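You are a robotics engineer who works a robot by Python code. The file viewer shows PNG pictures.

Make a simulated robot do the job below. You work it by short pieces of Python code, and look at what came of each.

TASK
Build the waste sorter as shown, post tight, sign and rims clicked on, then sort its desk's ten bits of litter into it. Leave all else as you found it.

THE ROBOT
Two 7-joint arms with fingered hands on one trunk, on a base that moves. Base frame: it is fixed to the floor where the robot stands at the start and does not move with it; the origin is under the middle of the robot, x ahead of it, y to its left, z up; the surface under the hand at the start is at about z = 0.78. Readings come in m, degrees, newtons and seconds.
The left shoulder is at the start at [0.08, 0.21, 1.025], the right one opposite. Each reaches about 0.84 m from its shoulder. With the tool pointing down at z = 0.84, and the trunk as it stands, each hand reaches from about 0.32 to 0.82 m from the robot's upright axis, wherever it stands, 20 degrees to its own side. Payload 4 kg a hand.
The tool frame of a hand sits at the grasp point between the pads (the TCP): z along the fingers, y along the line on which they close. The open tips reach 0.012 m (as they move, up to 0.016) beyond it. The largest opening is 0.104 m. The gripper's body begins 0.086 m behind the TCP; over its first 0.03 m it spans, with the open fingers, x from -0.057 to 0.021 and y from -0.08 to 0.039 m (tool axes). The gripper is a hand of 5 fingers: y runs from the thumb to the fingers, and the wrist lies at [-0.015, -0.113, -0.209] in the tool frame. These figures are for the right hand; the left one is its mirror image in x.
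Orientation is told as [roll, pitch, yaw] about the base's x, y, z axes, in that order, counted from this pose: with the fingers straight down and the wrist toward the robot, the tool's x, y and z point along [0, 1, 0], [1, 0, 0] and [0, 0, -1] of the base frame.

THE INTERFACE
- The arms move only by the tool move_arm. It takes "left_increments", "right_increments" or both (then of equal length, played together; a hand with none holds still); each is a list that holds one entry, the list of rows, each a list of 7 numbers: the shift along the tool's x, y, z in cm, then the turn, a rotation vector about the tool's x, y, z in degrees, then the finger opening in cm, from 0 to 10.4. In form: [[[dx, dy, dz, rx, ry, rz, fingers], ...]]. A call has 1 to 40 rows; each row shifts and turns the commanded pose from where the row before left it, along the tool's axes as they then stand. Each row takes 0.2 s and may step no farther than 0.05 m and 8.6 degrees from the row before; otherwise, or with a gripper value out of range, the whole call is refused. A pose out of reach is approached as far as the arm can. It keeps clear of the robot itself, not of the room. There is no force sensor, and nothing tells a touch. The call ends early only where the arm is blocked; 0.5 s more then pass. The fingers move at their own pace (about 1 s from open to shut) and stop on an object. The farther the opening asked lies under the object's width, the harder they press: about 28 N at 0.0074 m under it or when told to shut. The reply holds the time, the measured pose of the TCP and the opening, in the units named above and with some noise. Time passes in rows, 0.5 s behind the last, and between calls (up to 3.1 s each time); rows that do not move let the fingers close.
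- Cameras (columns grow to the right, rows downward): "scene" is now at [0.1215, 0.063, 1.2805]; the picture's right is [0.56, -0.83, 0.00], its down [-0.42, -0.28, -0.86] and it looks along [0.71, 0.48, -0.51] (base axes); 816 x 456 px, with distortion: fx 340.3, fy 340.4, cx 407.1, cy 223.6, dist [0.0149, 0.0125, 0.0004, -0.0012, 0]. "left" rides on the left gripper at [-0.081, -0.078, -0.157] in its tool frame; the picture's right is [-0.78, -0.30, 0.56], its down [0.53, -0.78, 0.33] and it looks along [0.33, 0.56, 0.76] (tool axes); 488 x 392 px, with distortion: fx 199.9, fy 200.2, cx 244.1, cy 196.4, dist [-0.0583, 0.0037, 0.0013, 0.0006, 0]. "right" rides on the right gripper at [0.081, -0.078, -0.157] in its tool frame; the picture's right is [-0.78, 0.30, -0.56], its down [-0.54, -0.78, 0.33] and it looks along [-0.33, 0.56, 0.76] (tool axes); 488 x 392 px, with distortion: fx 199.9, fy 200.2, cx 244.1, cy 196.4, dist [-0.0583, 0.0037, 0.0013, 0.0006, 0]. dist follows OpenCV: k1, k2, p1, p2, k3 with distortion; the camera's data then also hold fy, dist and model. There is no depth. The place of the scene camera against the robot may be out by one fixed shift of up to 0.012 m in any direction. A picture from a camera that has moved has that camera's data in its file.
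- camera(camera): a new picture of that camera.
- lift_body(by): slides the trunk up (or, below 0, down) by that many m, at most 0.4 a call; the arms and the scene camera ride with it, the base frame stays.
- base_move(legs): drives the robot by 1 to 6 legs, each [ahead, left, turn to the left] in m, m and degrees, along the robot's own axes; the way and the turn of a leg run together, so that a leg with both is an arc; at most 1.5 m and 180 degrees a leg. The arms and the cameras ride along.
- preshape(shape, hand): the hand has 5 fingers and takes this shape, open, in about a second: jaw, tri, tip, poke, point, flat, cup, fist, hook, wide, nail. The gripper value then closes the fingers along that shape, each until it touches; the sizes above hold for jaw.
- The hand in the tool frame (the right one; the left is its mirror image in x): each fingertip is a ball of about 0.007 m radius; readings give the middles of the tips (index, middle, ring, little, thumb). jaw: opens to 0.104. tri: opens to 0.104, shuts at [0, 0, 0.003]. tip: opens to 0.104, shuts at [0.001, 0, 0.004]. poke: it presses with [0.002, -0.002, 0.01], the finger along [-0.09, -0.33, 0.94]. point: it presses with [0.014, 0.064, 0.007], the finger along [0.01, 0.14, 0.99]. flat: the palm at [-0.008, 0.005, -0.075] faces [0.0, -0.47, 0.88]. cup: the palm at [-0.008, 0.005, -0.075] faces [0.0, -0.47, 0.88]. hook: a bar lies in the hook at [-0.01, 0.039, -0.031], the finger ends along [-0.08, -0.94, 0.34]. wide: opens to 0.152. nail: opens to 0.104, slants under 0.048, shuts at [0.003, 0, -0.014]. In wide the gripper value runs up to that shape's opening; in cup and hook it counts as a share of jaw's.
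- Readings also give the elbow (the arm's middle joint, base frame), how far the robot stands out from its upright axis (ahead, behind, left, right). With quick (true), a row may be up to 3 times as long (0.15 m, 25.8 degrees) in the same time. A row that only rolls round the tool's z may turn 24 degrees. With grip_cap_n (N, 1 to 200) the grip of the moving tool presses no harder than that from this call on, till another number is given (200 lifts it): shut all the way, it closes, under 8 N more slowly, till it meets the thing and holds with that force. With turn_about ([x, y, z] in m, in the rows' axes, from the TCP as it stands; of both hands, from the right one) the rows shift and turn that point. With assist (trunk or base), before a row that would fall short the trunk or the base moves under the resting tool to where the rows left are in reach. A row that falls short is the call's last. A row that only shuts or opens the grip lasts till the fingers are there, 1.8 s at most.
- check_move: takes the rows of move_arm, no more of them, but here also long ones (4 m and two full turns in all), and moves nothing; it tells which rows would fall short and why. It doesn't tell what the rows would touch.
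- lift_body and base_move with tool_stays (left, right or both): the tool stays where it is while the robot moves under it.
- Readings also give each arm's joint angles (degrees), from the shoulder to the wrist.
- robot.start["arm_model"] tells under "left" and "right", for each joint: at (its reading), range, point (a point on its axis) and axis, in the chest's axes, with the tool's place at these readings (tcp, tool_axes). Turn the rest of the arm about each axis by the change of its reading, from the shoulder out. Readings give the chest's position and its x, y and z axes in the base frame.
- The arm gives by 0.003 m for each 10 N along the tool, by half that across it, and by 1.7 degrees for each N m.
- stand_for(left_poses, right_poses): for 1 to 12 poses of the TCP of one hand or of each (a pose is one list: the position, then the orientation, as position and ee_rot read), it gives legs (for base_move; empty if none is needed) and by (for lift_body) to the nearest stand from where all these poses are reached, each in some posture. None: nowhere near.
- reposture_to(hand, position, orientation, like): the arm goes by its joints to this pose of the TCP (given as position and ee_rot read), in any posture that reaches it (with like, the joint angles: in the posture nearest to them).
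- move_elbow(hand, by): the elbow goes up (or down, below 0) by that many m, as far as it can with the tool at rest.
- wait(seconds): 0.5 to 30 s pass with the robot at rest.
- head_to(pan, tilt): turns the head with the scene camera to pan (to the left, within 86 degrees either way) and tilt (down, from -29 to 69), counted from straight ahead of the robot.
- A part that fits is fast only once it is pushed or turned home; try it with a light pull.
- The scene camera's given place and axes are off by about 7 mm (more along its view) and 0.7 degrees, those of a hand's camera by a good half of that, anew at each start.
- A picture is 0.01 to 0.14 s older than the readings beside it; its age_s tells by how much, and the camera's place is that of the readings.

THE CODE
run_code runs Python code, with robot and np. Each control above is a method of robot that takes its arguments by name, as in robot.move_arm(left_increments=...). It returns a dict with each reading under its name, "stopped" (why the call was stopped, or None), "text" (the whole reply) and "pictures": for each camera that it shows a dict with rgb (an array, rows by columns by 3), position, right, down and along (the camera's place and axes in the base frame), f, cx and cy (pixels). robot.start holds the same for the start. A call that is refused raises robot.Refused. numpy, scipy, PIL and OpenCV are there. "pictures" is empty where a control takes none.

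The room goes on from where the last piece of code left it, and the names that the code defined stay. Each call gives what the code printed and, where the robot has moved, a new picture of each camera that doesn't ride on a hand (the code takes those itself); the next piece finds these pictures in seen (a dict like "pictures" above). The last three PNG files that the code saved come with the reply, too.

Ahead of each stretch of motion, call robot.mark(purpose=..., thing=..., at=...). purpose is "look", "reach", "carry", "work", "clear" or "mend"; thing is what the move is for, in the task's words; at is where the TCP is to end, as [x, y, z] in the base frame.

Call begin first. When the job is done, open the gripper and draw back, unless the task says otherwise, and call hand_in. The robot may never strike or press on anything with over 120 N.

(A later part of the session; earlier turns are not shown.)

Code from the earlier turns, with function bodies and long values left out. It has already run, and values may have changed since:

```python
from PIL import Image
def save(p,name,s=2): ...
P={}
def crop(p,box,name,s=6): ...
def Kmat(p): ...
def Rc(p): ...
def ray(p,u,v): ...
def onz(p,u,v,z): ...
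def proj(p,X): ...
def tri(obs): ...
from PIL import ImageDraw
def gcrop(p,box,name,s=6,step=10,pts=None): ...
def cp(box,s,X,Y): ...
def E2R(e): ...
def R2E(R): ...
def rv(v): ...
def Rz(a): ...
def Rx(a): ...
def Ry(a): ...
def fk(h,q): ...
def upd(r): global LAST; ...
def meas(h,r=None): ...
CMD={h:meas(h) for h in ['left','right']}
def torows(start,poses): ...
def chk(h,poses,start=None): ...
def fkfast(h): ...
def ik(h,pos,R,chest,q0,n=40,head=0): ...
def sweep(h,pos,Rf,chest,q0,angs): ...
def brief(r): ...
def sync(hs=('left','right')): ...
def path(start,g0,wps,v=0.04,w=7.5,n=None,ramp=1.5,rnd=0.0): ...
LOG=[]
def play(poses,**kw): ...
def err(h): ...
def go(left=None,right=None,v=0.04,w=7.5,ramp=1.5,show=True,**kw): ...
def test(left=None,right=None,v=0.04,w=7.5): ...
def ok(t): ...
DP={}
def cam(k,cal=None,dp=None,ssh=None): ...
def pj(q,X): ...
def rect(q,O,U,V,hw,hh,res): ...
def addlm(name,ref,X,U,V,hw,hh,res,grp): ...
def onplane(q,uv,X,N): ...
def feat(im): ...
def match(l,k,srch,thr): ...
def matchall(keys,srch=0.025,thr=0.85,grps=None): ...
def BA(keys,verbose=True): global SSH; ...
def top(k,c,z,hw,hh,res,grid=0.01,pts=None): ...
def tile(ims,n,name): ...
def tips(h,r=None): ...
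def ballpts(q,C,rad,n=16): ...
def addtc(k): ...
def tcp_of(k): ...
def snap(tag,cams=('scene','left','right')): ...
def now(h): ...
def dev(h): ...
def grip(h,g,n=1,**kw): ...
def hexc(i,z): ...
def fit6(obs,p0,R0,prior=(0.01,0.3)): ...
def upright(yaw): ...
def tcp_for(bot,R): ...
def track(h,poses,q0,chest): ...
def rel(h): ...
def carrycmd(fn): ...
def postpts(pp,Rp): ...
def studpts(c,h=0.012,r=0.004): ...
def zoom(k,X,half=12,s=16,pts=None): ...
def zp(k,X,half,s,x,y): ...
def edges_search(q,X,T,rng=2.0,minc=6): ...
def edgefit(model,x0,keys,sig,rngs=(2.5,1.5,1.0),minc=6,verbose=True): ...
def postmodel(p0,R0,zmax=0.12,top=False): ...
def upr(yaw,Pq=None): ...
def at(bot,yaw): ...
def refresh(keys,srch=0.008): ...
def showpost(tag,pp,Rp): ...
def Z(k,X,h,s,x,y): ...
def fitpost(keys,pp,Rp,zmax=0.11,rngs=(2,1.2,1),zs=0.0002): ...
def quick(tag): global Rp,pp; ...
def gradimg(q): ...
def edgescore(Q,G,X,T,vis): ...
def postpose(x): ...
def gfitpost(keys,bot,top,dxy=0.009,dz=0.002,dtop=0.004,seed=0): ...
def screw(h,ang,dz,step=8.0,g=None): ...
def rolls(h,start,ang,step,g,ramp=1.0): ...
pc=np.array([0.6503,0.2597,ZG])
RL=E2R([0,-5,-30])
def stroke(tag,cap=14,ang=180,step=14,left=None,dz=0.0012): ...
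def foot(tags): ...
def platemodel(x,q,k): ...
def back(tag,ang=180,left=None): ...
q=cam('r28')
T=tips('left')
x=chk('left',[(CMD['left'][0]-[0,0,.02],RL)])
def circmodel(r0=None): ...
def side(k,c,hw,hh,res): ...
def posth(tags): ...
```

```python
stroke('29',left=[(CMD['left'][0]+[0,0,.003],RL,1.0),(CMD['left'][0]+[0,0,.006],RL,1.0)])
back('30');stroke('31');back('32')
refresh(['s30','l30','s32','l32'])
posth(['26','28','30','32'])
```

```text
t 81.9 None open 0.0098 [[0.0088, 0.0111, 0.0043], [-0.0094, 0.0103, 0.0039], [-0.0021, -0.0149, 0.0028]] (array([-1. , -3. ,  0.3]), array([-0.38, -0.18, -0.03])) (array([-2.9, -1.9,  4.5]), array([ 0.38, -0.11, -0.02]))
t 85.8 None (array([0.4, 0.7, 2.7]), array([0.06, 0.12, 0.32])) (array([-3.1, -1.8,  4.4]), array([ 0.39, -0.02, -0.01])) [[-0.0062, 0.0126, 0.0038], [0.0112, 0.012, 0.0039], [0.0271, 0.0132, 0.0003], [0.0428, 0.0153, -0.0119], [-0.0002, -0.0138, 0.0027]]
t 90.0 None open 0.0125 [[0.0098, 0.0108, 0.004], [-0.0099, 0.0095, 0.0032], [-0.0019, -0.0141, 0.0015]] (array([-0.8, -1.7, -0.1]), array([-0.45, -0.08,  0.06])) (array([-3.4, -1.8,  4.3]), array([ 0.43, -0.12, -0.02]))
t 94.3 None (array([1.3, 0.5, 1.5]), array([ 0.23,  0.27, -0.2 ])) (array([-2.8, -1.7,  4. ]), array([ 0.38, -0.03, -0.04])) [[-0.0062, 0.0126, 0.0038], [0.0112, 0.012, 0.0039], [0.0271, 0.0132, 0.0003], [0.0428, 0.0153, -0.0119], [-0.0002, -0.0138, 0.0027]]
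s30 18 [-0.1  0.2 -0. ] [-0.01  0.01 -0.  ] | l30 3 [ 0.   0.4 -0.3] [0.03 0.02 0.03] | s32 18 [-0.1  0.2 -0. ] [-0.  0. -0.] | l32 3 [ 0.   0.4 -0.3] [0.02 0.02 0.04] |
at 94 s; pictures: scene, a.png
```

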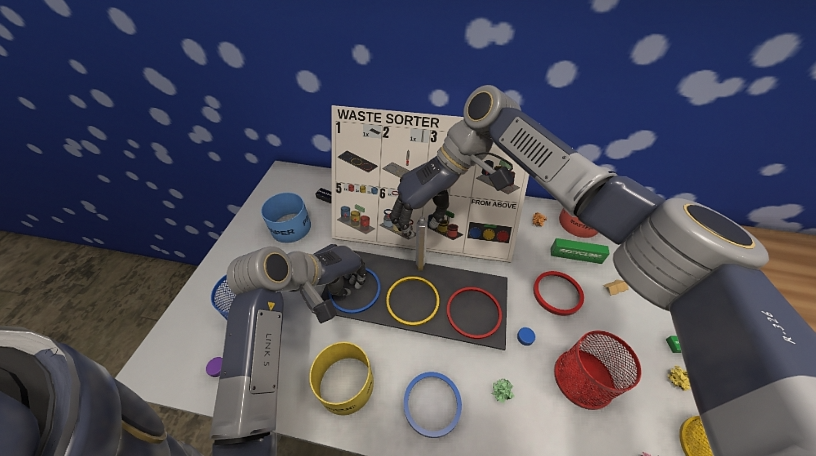

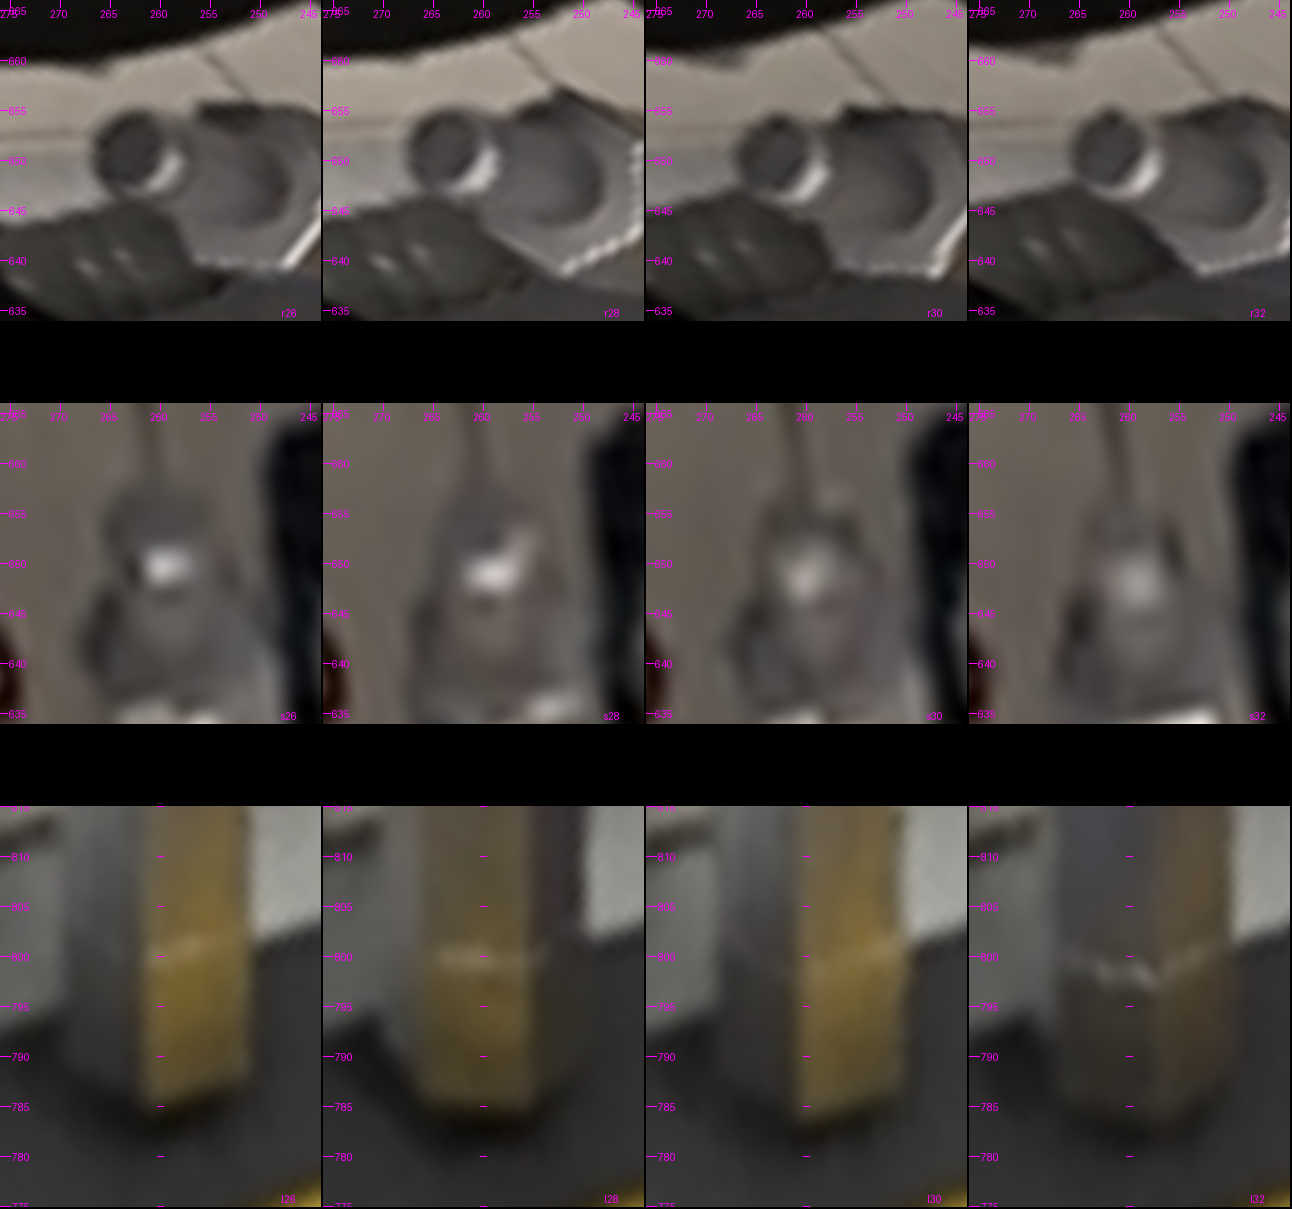

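```python
pc=pc+[0,0.0005,-0.0015]
stroke('33');back('34');stroke('35');back('36')
refresh(['s34','l34','s36','l36'])
posth(['30','32','34','36'])
```

```text
t 98.0 None open 0.0084 [[0.0099, 0.0104, 0.0032], [-0.0097, 0.0094, 0.003], [-0.0012, -0.0147, 0.003]] (array([ 0.6, -2.2,  0.5]), array([-0.21, -0.45, -0.26])) (array([-2.9, -1.7,  4.3]), array([ 0.41, -0.09, -0.01]))
t 101.8 None (array([-0.7,  1.4,  2. ]), array([0.2 , 0.03, 0.11])) (array([-2.8, -1.8,  4.4]), array([ 0.35, -0.07, -0.01])) [[-0.0062, 0.0126, 0.0038], [0.0112, 0.012, 0.0039], [0.0271, 0.0132, 0.0003], [0.0428, 0.0153, -0.0119], [-0.0002, -0.0138, 0.0027]]
t 106.2 None open 0.0106 [[0.0082, 0.0103, 0.0042], [-0.0083, 0.0091, 0.0028], [-0.0007, -0.0151, 0.0021]] (array([ 0.1, -2.7,  2.3]), array([-0.14, -0.32, -0.11])) (array([-2.8, -1.9,  4.1]), array([ 0.4 , -0.13, -0.02]))
t 110.1 None (array([-0.1, -0.2,  0.9]), array([0.17, 0.15, 0.03])) (array([-2.6, -1.9,  4.2]), array([ 0.38, -0.05, -0.02])) [[-0.0062, 0.0126, 0.0038], [0.0112, 0.012, 0.0039], [0.0271, 0.0132, 0.0003], [0.0428, 0.0153, -0.0119], [-0.0002, -0.0138, 0.0027]]
s34 18 [-0.1  0.2 -0. ] [-0.01  0.01 -0.  ] | l34 3 [ 0.   0.4 -0.3] [0.02 0.02 0.04] | s36 18 [-0.   0.2 -0.1] [-0.01  0.    0.  ] | l36 3 [ 0.   0.4 -0.2] [0.03 0.02 0.03] |
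at 110 s; pictures: scene, a.png
```

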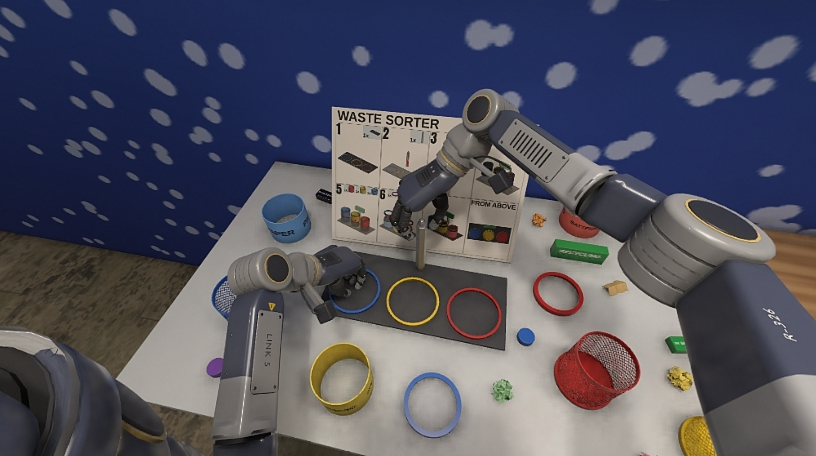

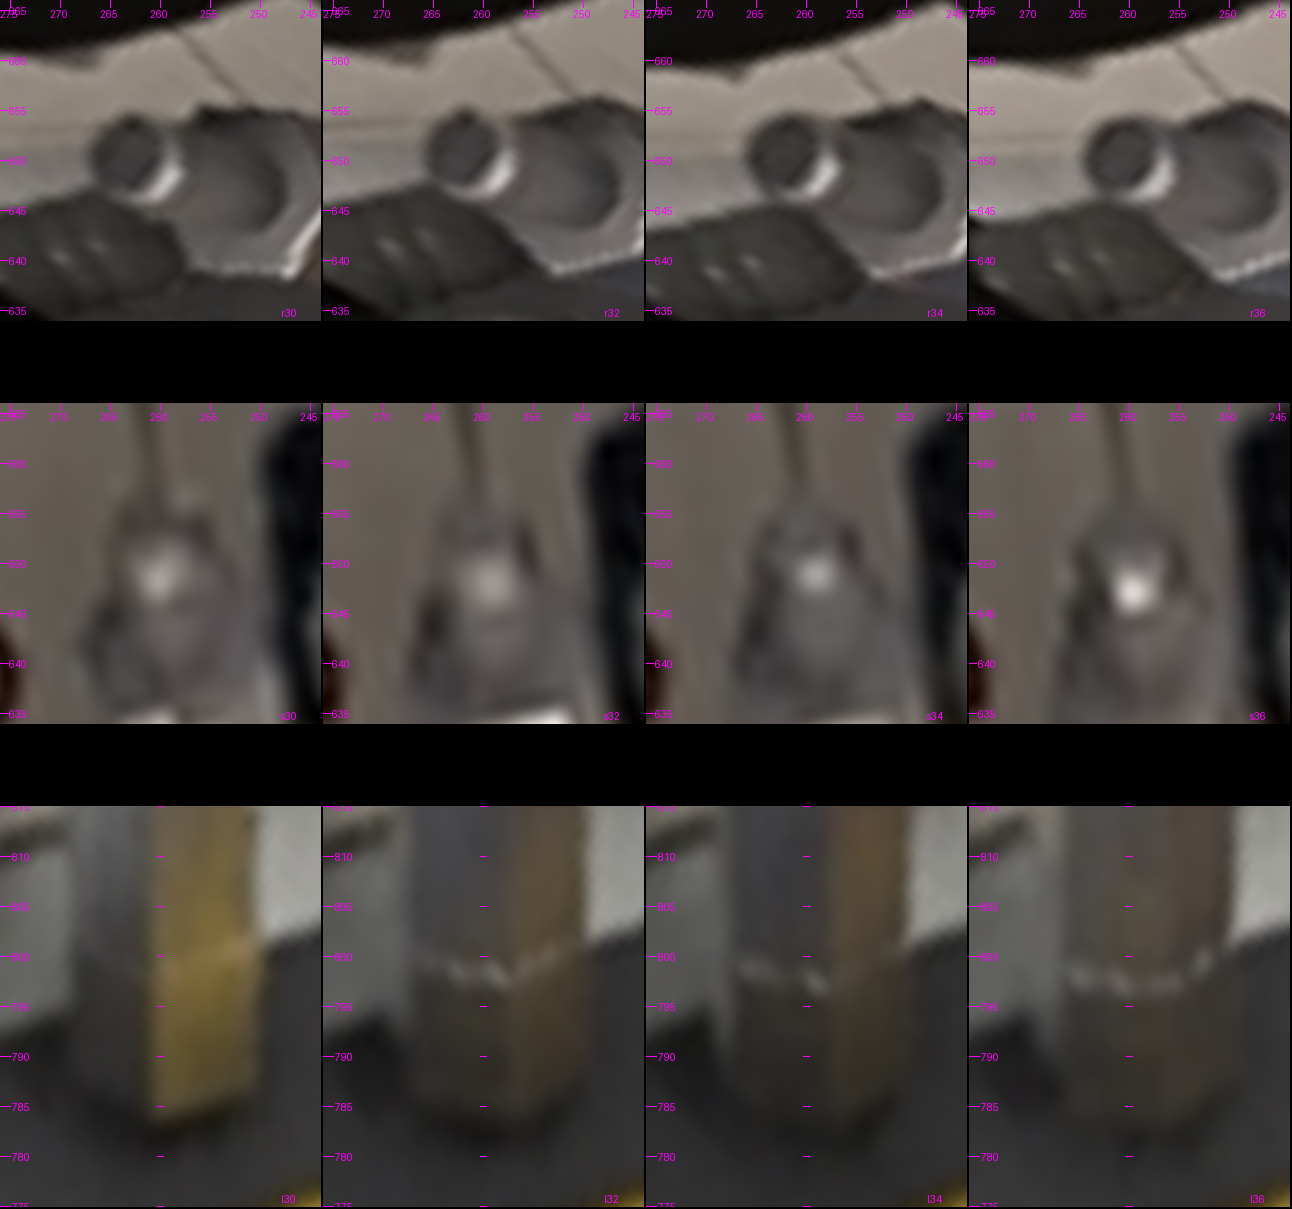

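```python
pc=pc+[0,0,-0.001]
stroke('37',cap=20);back('38')
refresh(['s38','l38','l37'])
posth(['32','34','36','38'])
```

```text
t 114.5 None open 0.0072 [[0.0082, 0.0095, 0.0048], [-0.0079, 0.0083, 0.0047], [-0.0009, -0.0158, 0.0019]] (array([-0.4, -4.7, -0.2]), array([-0.34,  0.05, -0.32])) (array([-2.8, -2.3,  4.4]), array([ 0.42, -0.16, -0.01]))
t 118.4 None (array([-0. ,  1.4,  0.3]), array([0.32, 0.23, 0.12])) (array([-2.6, -1.8,  4.4]), array([ 0.35, -0.13, -0.02])) [[-0.0062, 0.0126, 0.0038], [0.0112, 0.012, 0.0039], [0.0271, 0.0132, 0.0003], [0.0428, 0.0153, -0.0119], [-0.0002, -0.0138, 0.0027]]
s38 17 [ 0.   0.2 -0.1] [-0.01  0.01 -0.  ] | l38 3 [ 0.   0.4 -0.3] [0.02 0.02 0.04] | l37 4 [ 0.3  0.5 -0.3] [0.02 0.02 0.04] |
at 118 s; pictures: scene, a.png
```

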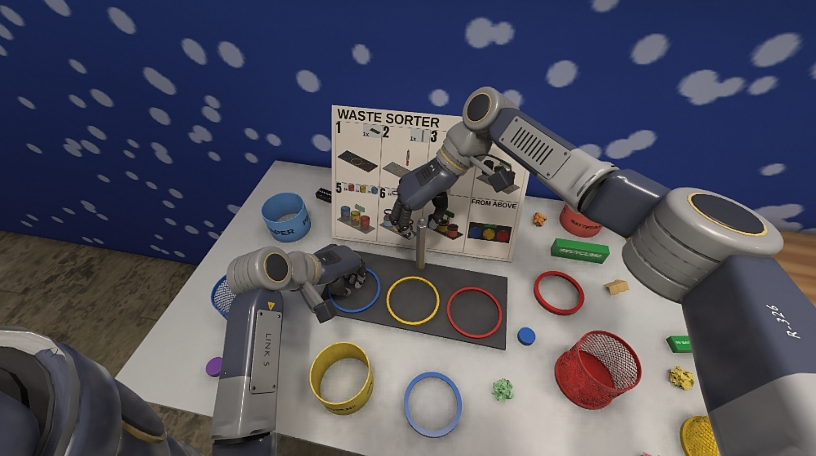

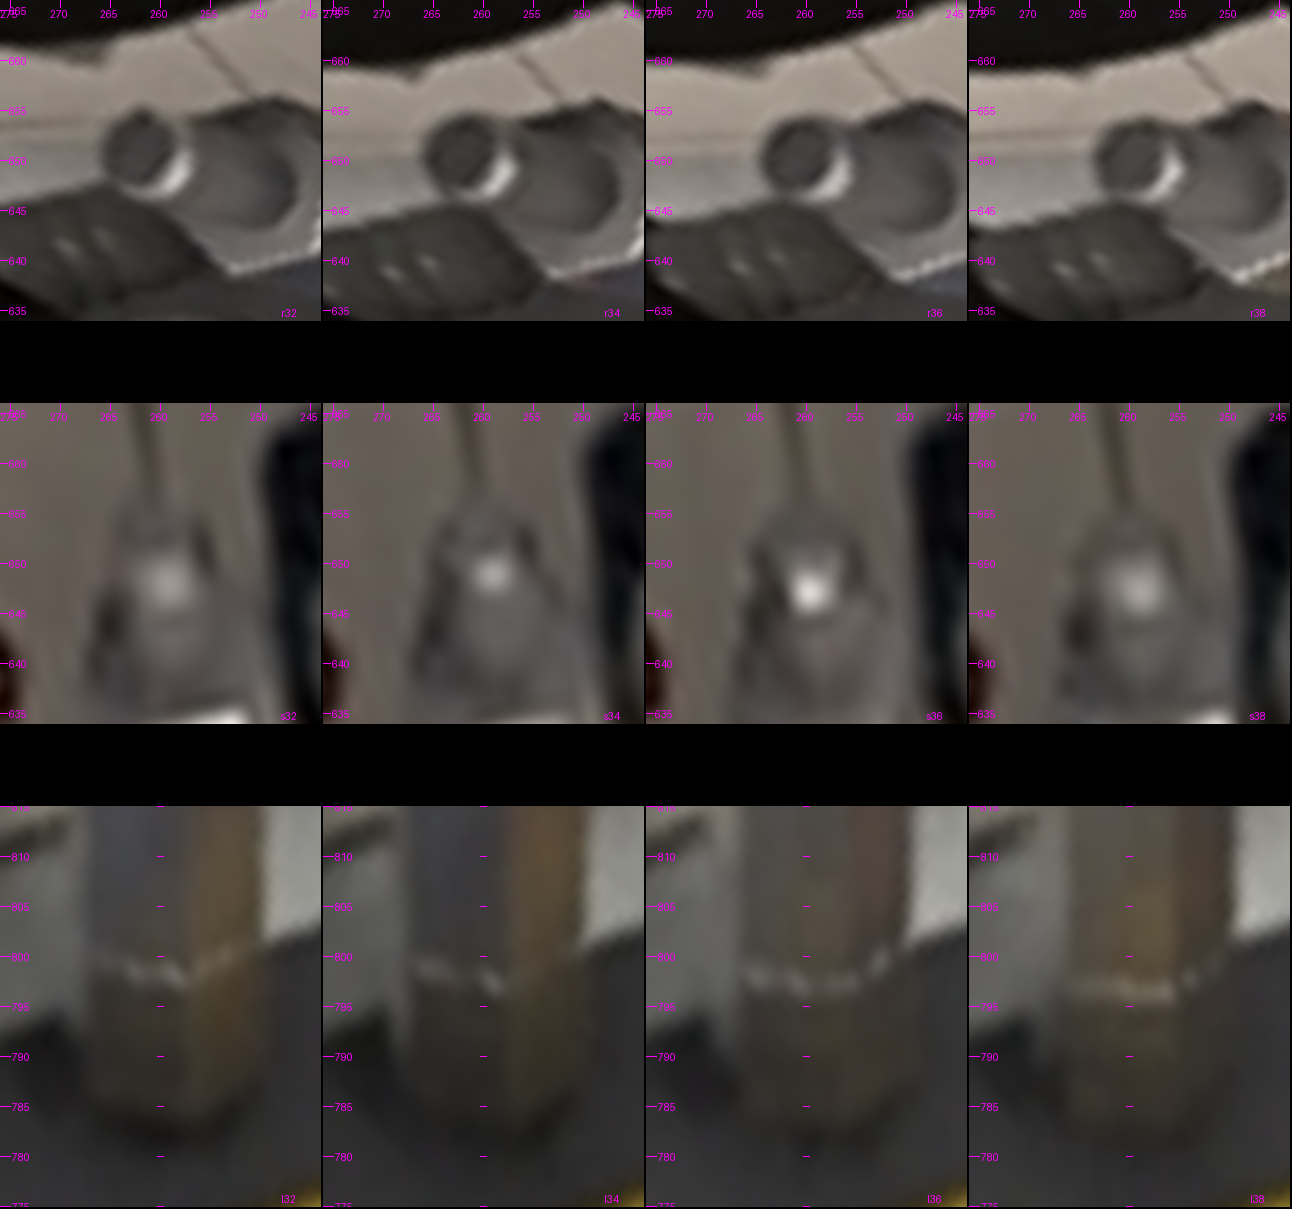

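```python
def piece(tag,ang,first=False,cap=200,step=10):
    p,R0_=CMD['right'];ps=[]
    if first: ps=[(p,R0_,0.0),(p-[0,0,.0008],R0_,0.0)];p=ps[-1][0]
    ps+=rolls('right',(p,R0_),-ang,step,0.0)
    r=play({'right':ps},grip_cap_n=cap)
    print('t',r['t'],r['stopped'],'open',r['right_opening'],[r['right_fingertips'][i] for i in(0,1,4)],r['right_ee_rot'],dev('right'))
    snap(tag);DP['l'+tag]=DP['l38'];DP['s'+tag]=DP['s38']
def hexview(tags):
    tile([np.array(Image.fromarray(P['r'+t]['rgb']).crop((220,195,280,255)).resize((320,320),Image.BICUBIC)) for t in tags]+[side('l'+t,(0.650,0.260,0.80),0.016,0.025,0.0001) for t in tags],len(tags),'a.png')
piece('39',30,True)
hexview(['38','39'])
```

```text
t 120.7 None open 0.0029 [[0.0101, 0.0106, 0.0054], [-0.0089, 0.0021, 0.0016], [-0.0005, -0.0135, 0.0016]] [-0.4, -0.2, 89.4] (array([ 4.1, -1.1,  0.3]), array([ 0.27, -0.46, -0.72]))
at 121 s; pictures: scene, a.png
```

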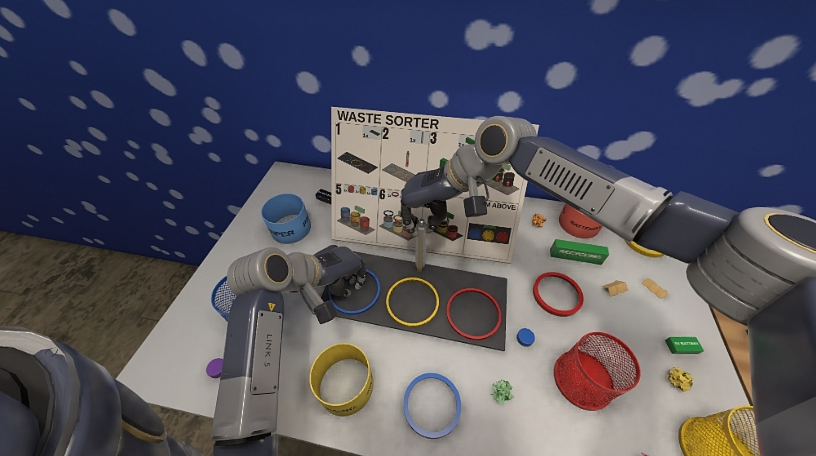

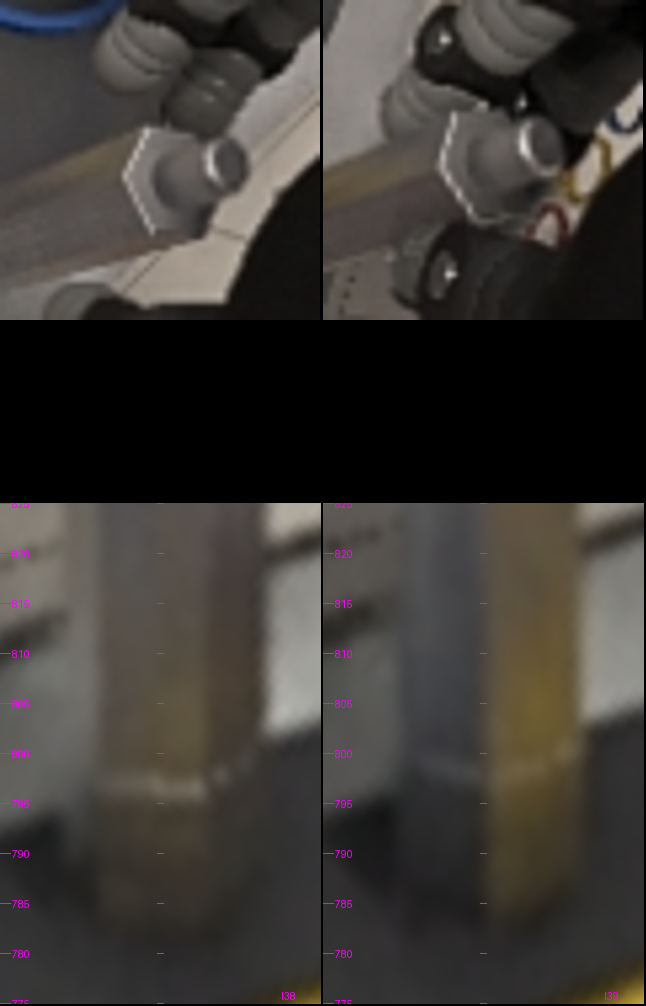

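```python
play({'right':[(pc,CMD['right'][1],2.8)]},grip_cap_n=20)
piece('40',45,True,cap=20)
hexview(['38','39','40'])
```

```text
t 125.0 None open 0.0114 [[0.0092, 0.0114, 0.003], [-0.0089, 0.013, 0.0026], [-0.0012, -0.0146, 0.004]] [0.1, 0.2, 44.8] (array([-0.3, -1.4,  1.2]), array([ 0.05,  0.12, -0.13]))
at 125 s; pictures: scene, a.png
```

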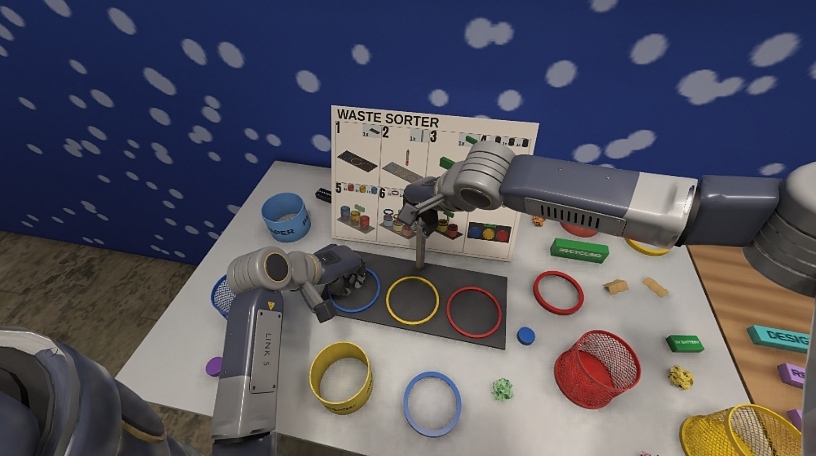

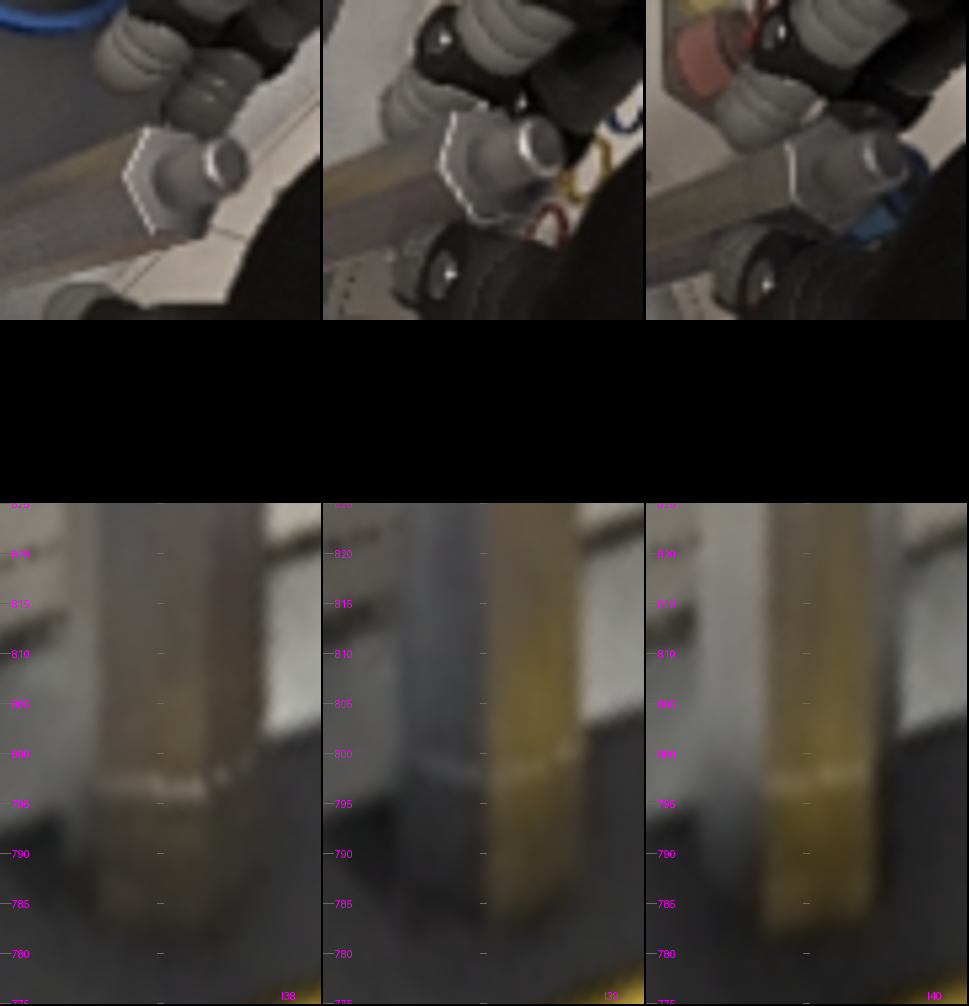

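```python
piece('41',35,False,cap=20)
hexview(['39','40','41'])
```

```text
t 126.3 None open 0.0111 [[0.0092, 0.0114, 0.003], [-0.0089, 0.013, 0.0026], [-0.0012, -0.0146, 0.004]] [0.4, -0.2, 9.9] (array([0.2, 0.1, 0.1]), array([ 0.36, -0.11, -0.01]))
at 126 s; pictures: scene, a.png
```

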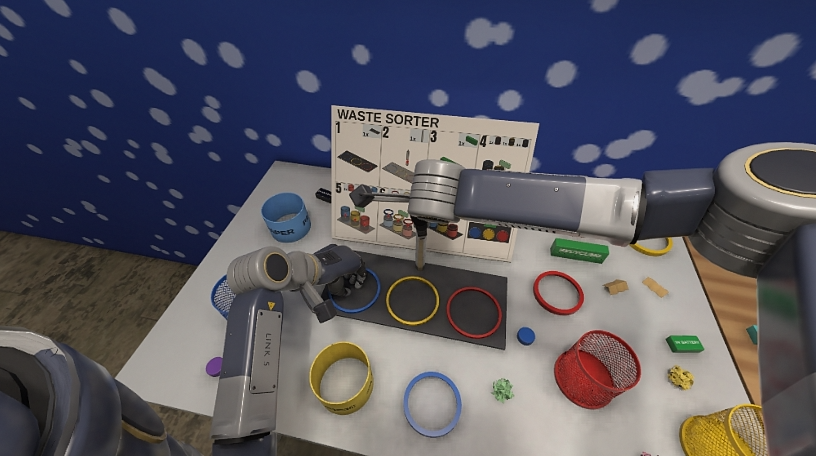

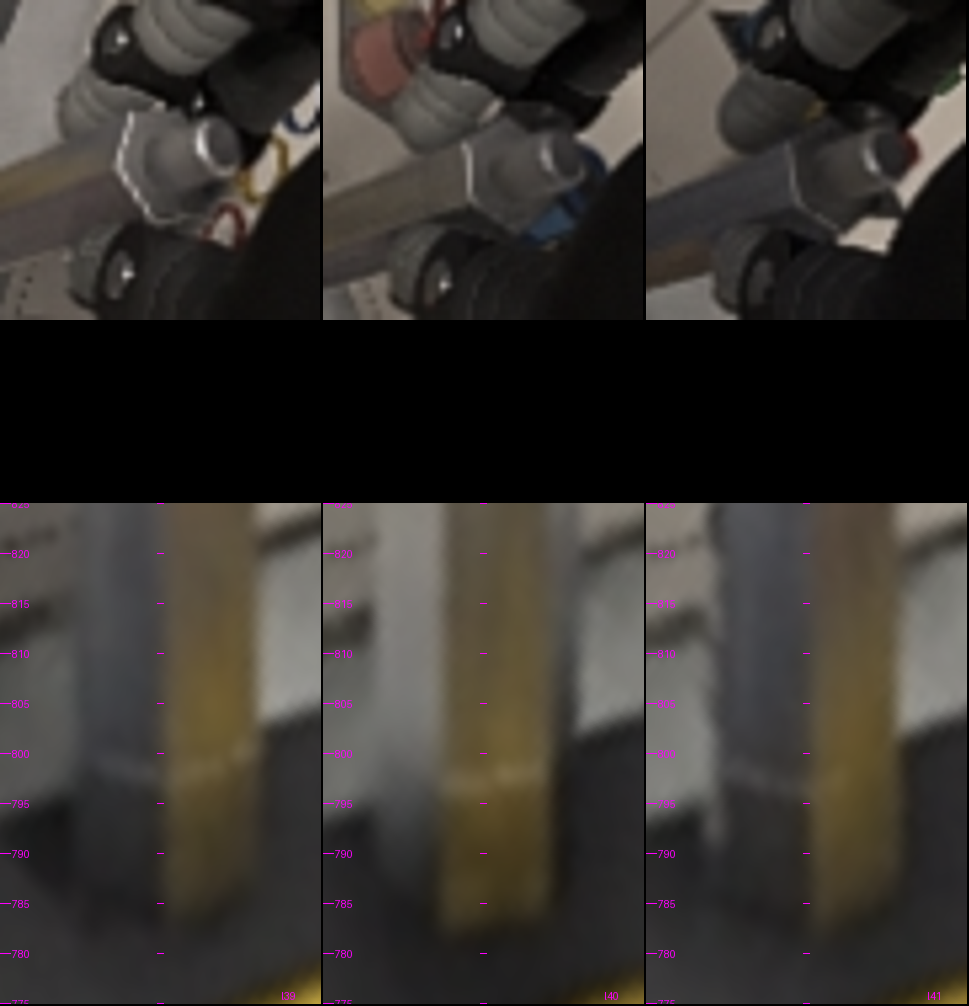

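```python
piece('42',75,False,cap=20,step=12)
hexview(['40','41','42'])
```

```text
t 128.2 None open 0.011 [[0.0092, 0.0114, 0.003], [-0.0089, 0.013, 0.0026], [-0.0011, -0.0122, 0.0025]] [0.0, -0.2, -65.4] (array([ 0.6, -1.3,  2.1]), array([-0.16, -0.06, -0.42]))
at 128 s; pictures: scene, a.png
```

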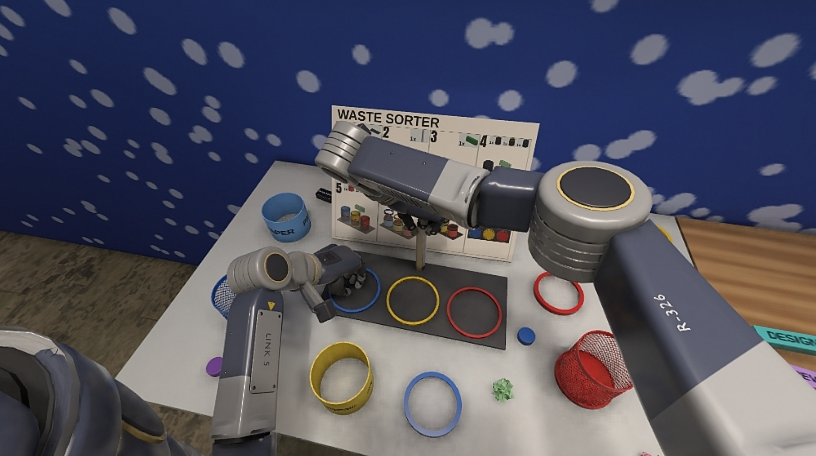

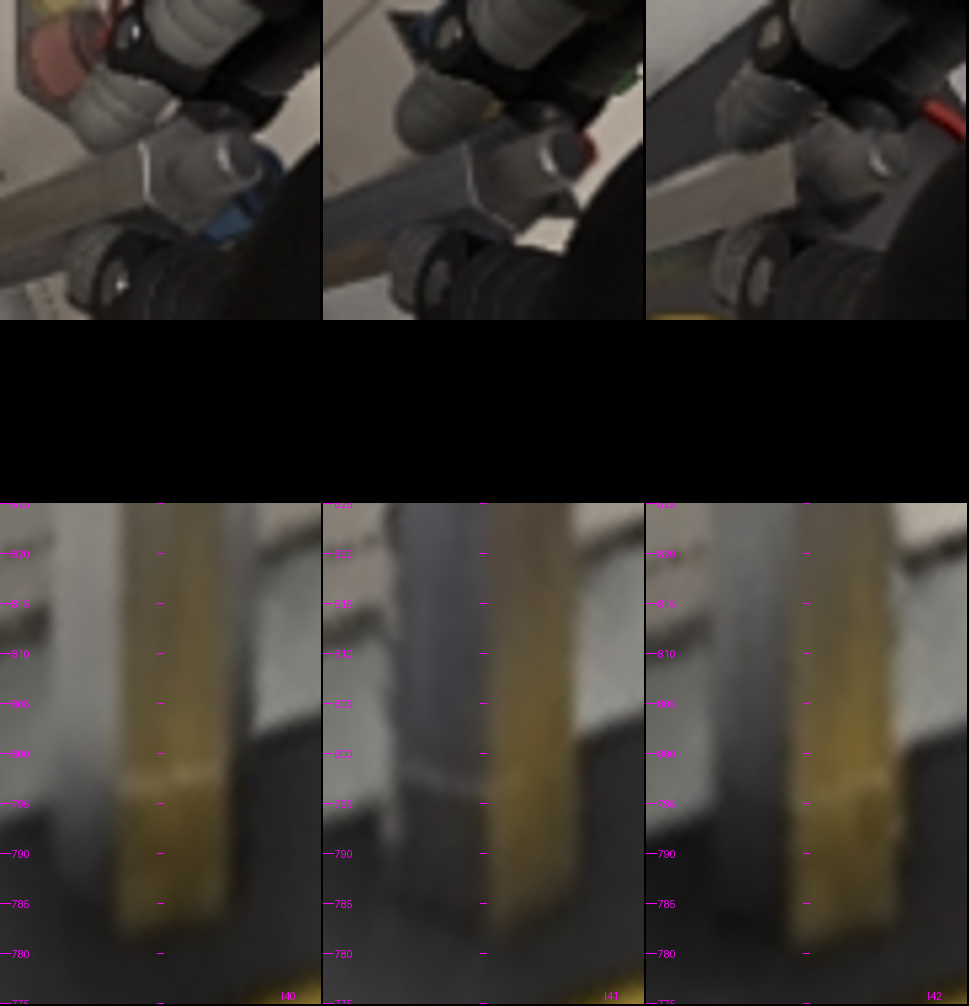

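```python
pc=pc+[0,0,-0.0007]
back('43',185);DP['l43']=DP['l38']
piece('44',75,True,cap=20,step=12)
hexview(['42','43','44'])
```

```text
t 132.5 None (array([-0.6, -0.3,  2.6]), array([0.25, 0.41, 0.04])) (array([-1.7, -2.4,  3.6]), array([ 0.41, -0.1 ,  0.08])) [[-0.0062, 0.0126, 0.0038], [0.0112, 0.012, 0.0039], [0.0271, 0.0132, 0.0003], [0.0428, 0.0153, -0.0119], [-0.0002, -0.0138, 0.0027]]
t 135.5 None open 0.0112 [[0.0102, 0.0113, 0.0024], [-0.01, 0.0088, 0.0027], [-0.0011, -0.014, 0.0015]] [0.2, -0.2, 44.7] (array([ 0.1, -0.8,  0.8]), array([ 0.17,  0.08, -0.27]))
at 136 s; pictures: scene, a.png
```

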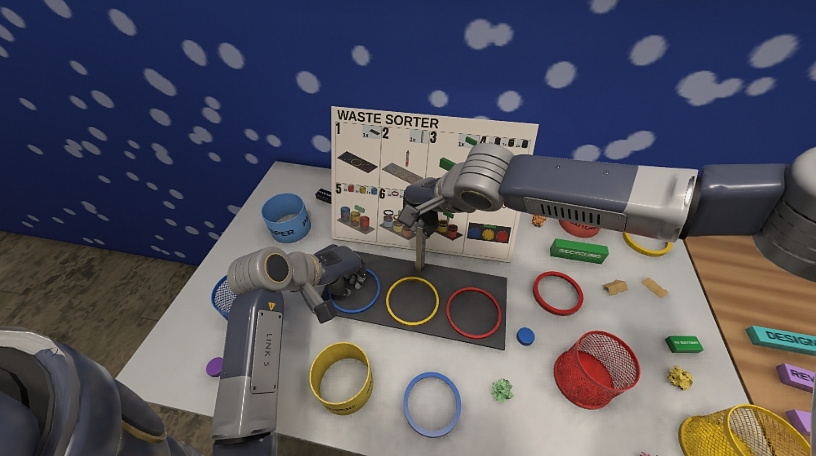

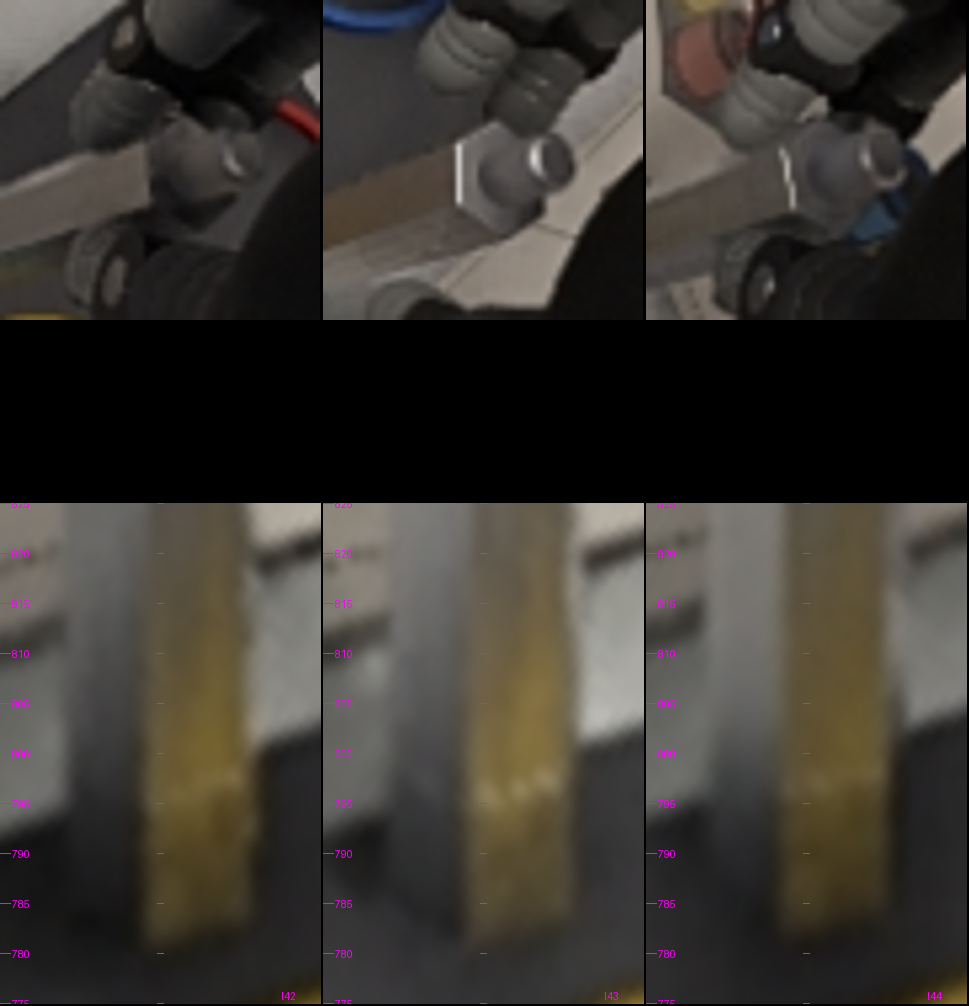

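```python
piece('45',30,False,cap=20,step=10)
hexview(['43','44','45'])
```

```text
t 136.7 None open 0.0112 [[0.0085, 0.0119, 0.0041], [-0.01, 0.0088, 0.0027], [-0.0011, -0.014, 0.0015]] [-0.1, -0.1, 15.0] (array([ 1.9, -1.4,  0.5]), array([-0.04, -0.11, -0.09]))
at 137 s; pictures: scene, a.png
```

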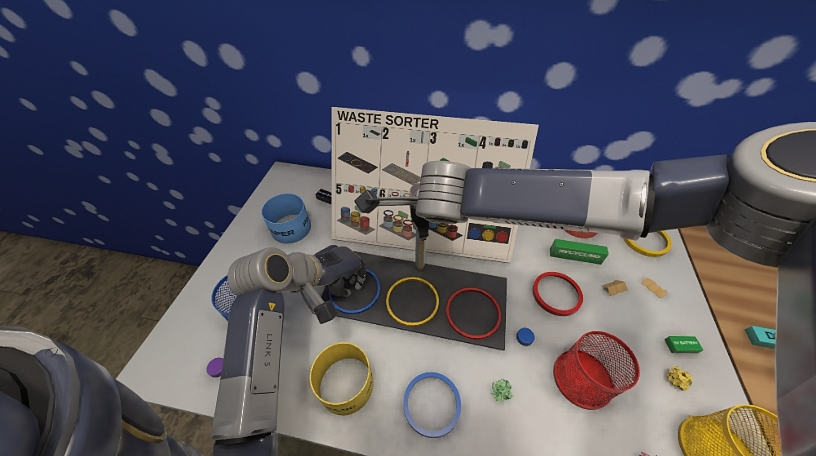

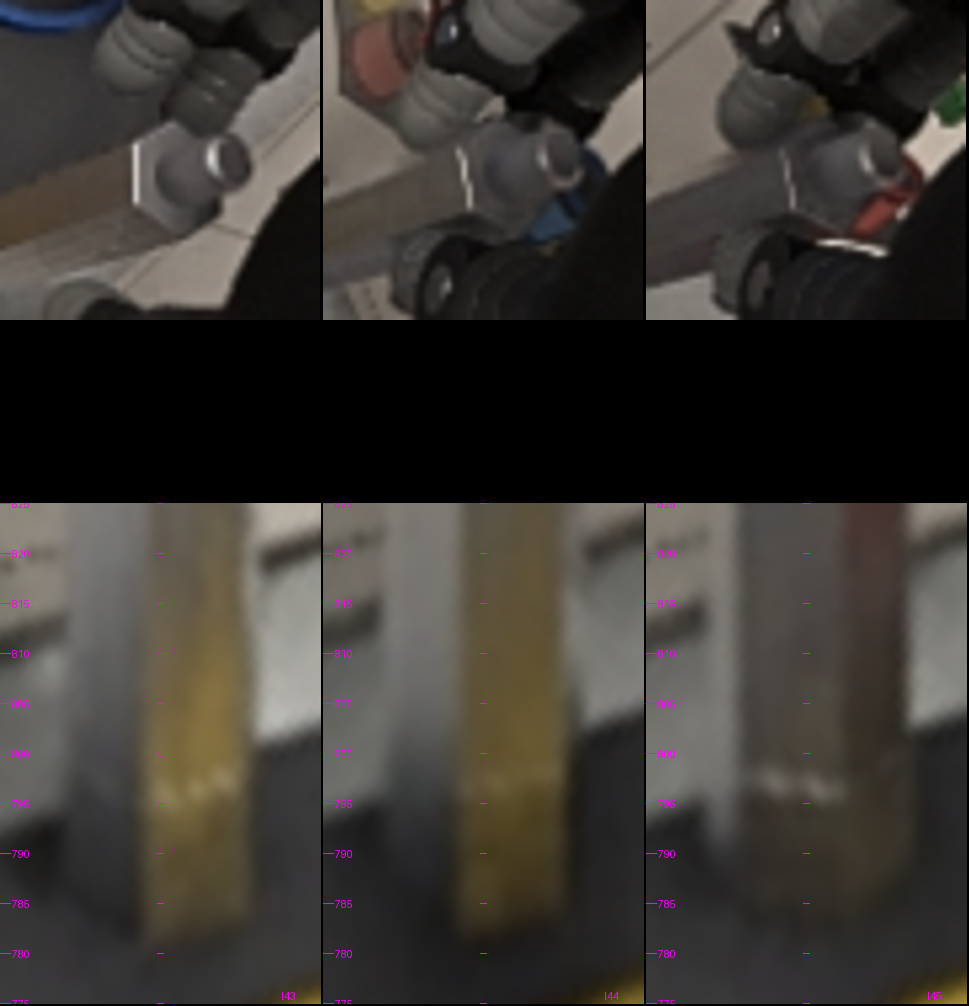

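```python
piece('46',40,False,cap=20,step=10)
hexview(['44','45','46'])
```

```text
t 138.0 None open 0.0093 [[0.0101, 0.0109, 0.0041], [-0.01, 0.0088, 0.0027], [-0.0007, -0.0145, 0.0027]] [0.1, -0.4, -24.8] (array([ 0.2, -2.5,  1.6]), array([-0.07, -0.37,  0.06]))
at 138 s; pictures: scene, a.png
```

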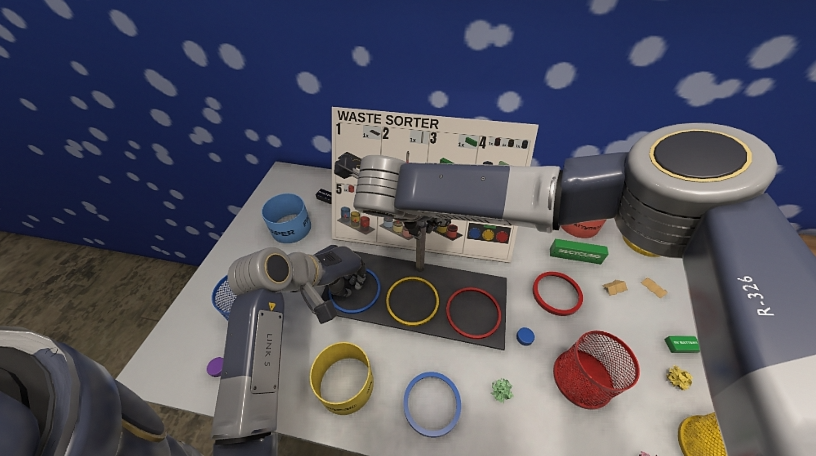

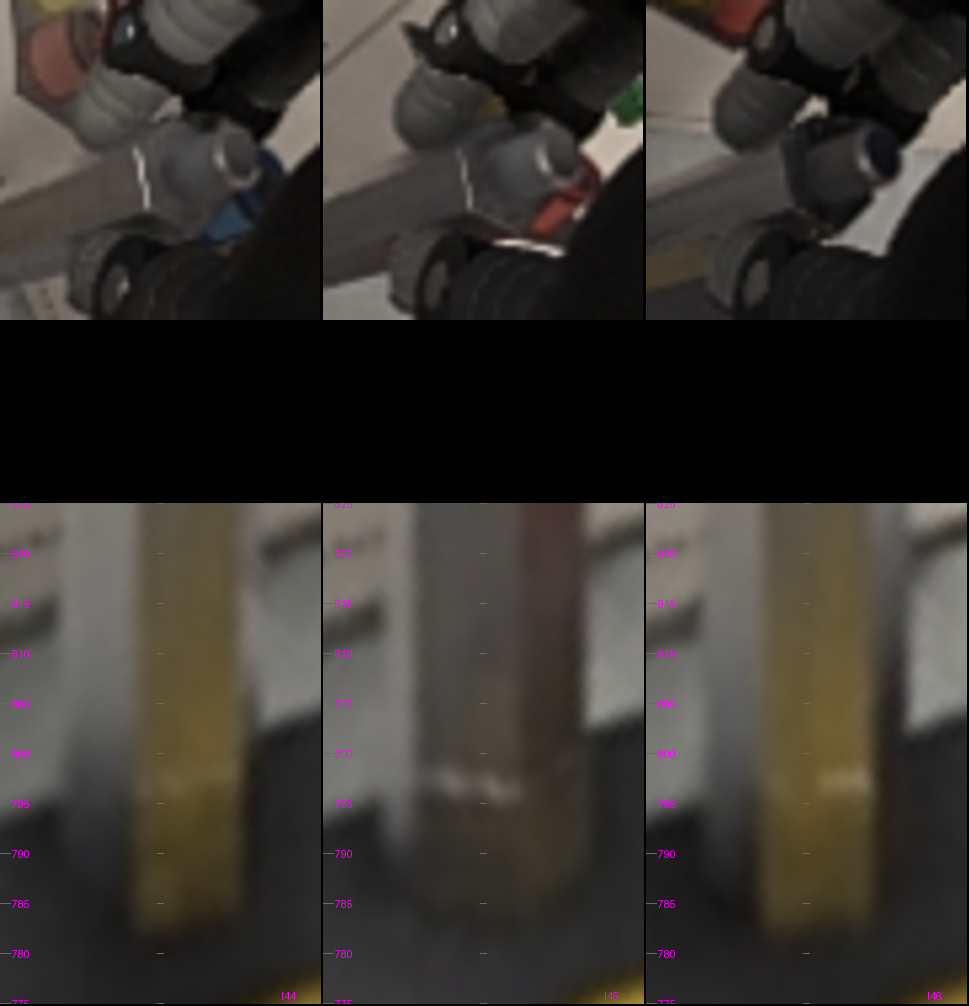

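```python
piece('47',40,False,cap=20,step=10)
back('48',185);refresh(['l48','l43','s48','s43'])
tile([side('l'+t,(0.650,0.260,0.795),0.016,0.02,0.0001) for t in ['26','38','43','46','47','48']]+[top('r'+t,(0.650,0.256),0.9525,0.016,0.016,0.0001,0.005) for t in ['38','43','48']],3,'a.png')
```

```text
t 139.5 None open 0.01 [[0.0101, 0.0109, 0.0041], [-0.0103, 0.0101, 0.0031], [-0.0026, -0.0138, 0.0021]] [0.0, -0.2, -65.0] (array([-0.2, -1.8,  0.4]), array([-0.18, -0.1 ,  0.04]))
t 143.7 None (array([-0.5, -1. ,  0.8]), array([-0.01,  0.29, -0.19])) (array([-1. , -1.4,  4.3]), array([ 0.34, -0.08, -0.03])) [[-0.0062, 0.0126, 0.0038], [0.0112, 0.012, 0.0039], [0.0271, 0.0132, 0.0003], [0.0428, 0.0153, -0.0119], [-0.0008, -0.0135, 0.0024]]
l48 3 [-0.   0.1 -0.5] [0.02 0.04 0.02] | l43 3 [0.1 0.6 0.1] [ 0.04 -0.    0.05] | s48 18 [ 0.   0.3 -0.1] [-0.01  0.01  0.  ] | s43 18 [-0.1  0.3 -0. ] [-0.01  0.01  0.  ] |
at 144 s; pictures: scene, a.png
```

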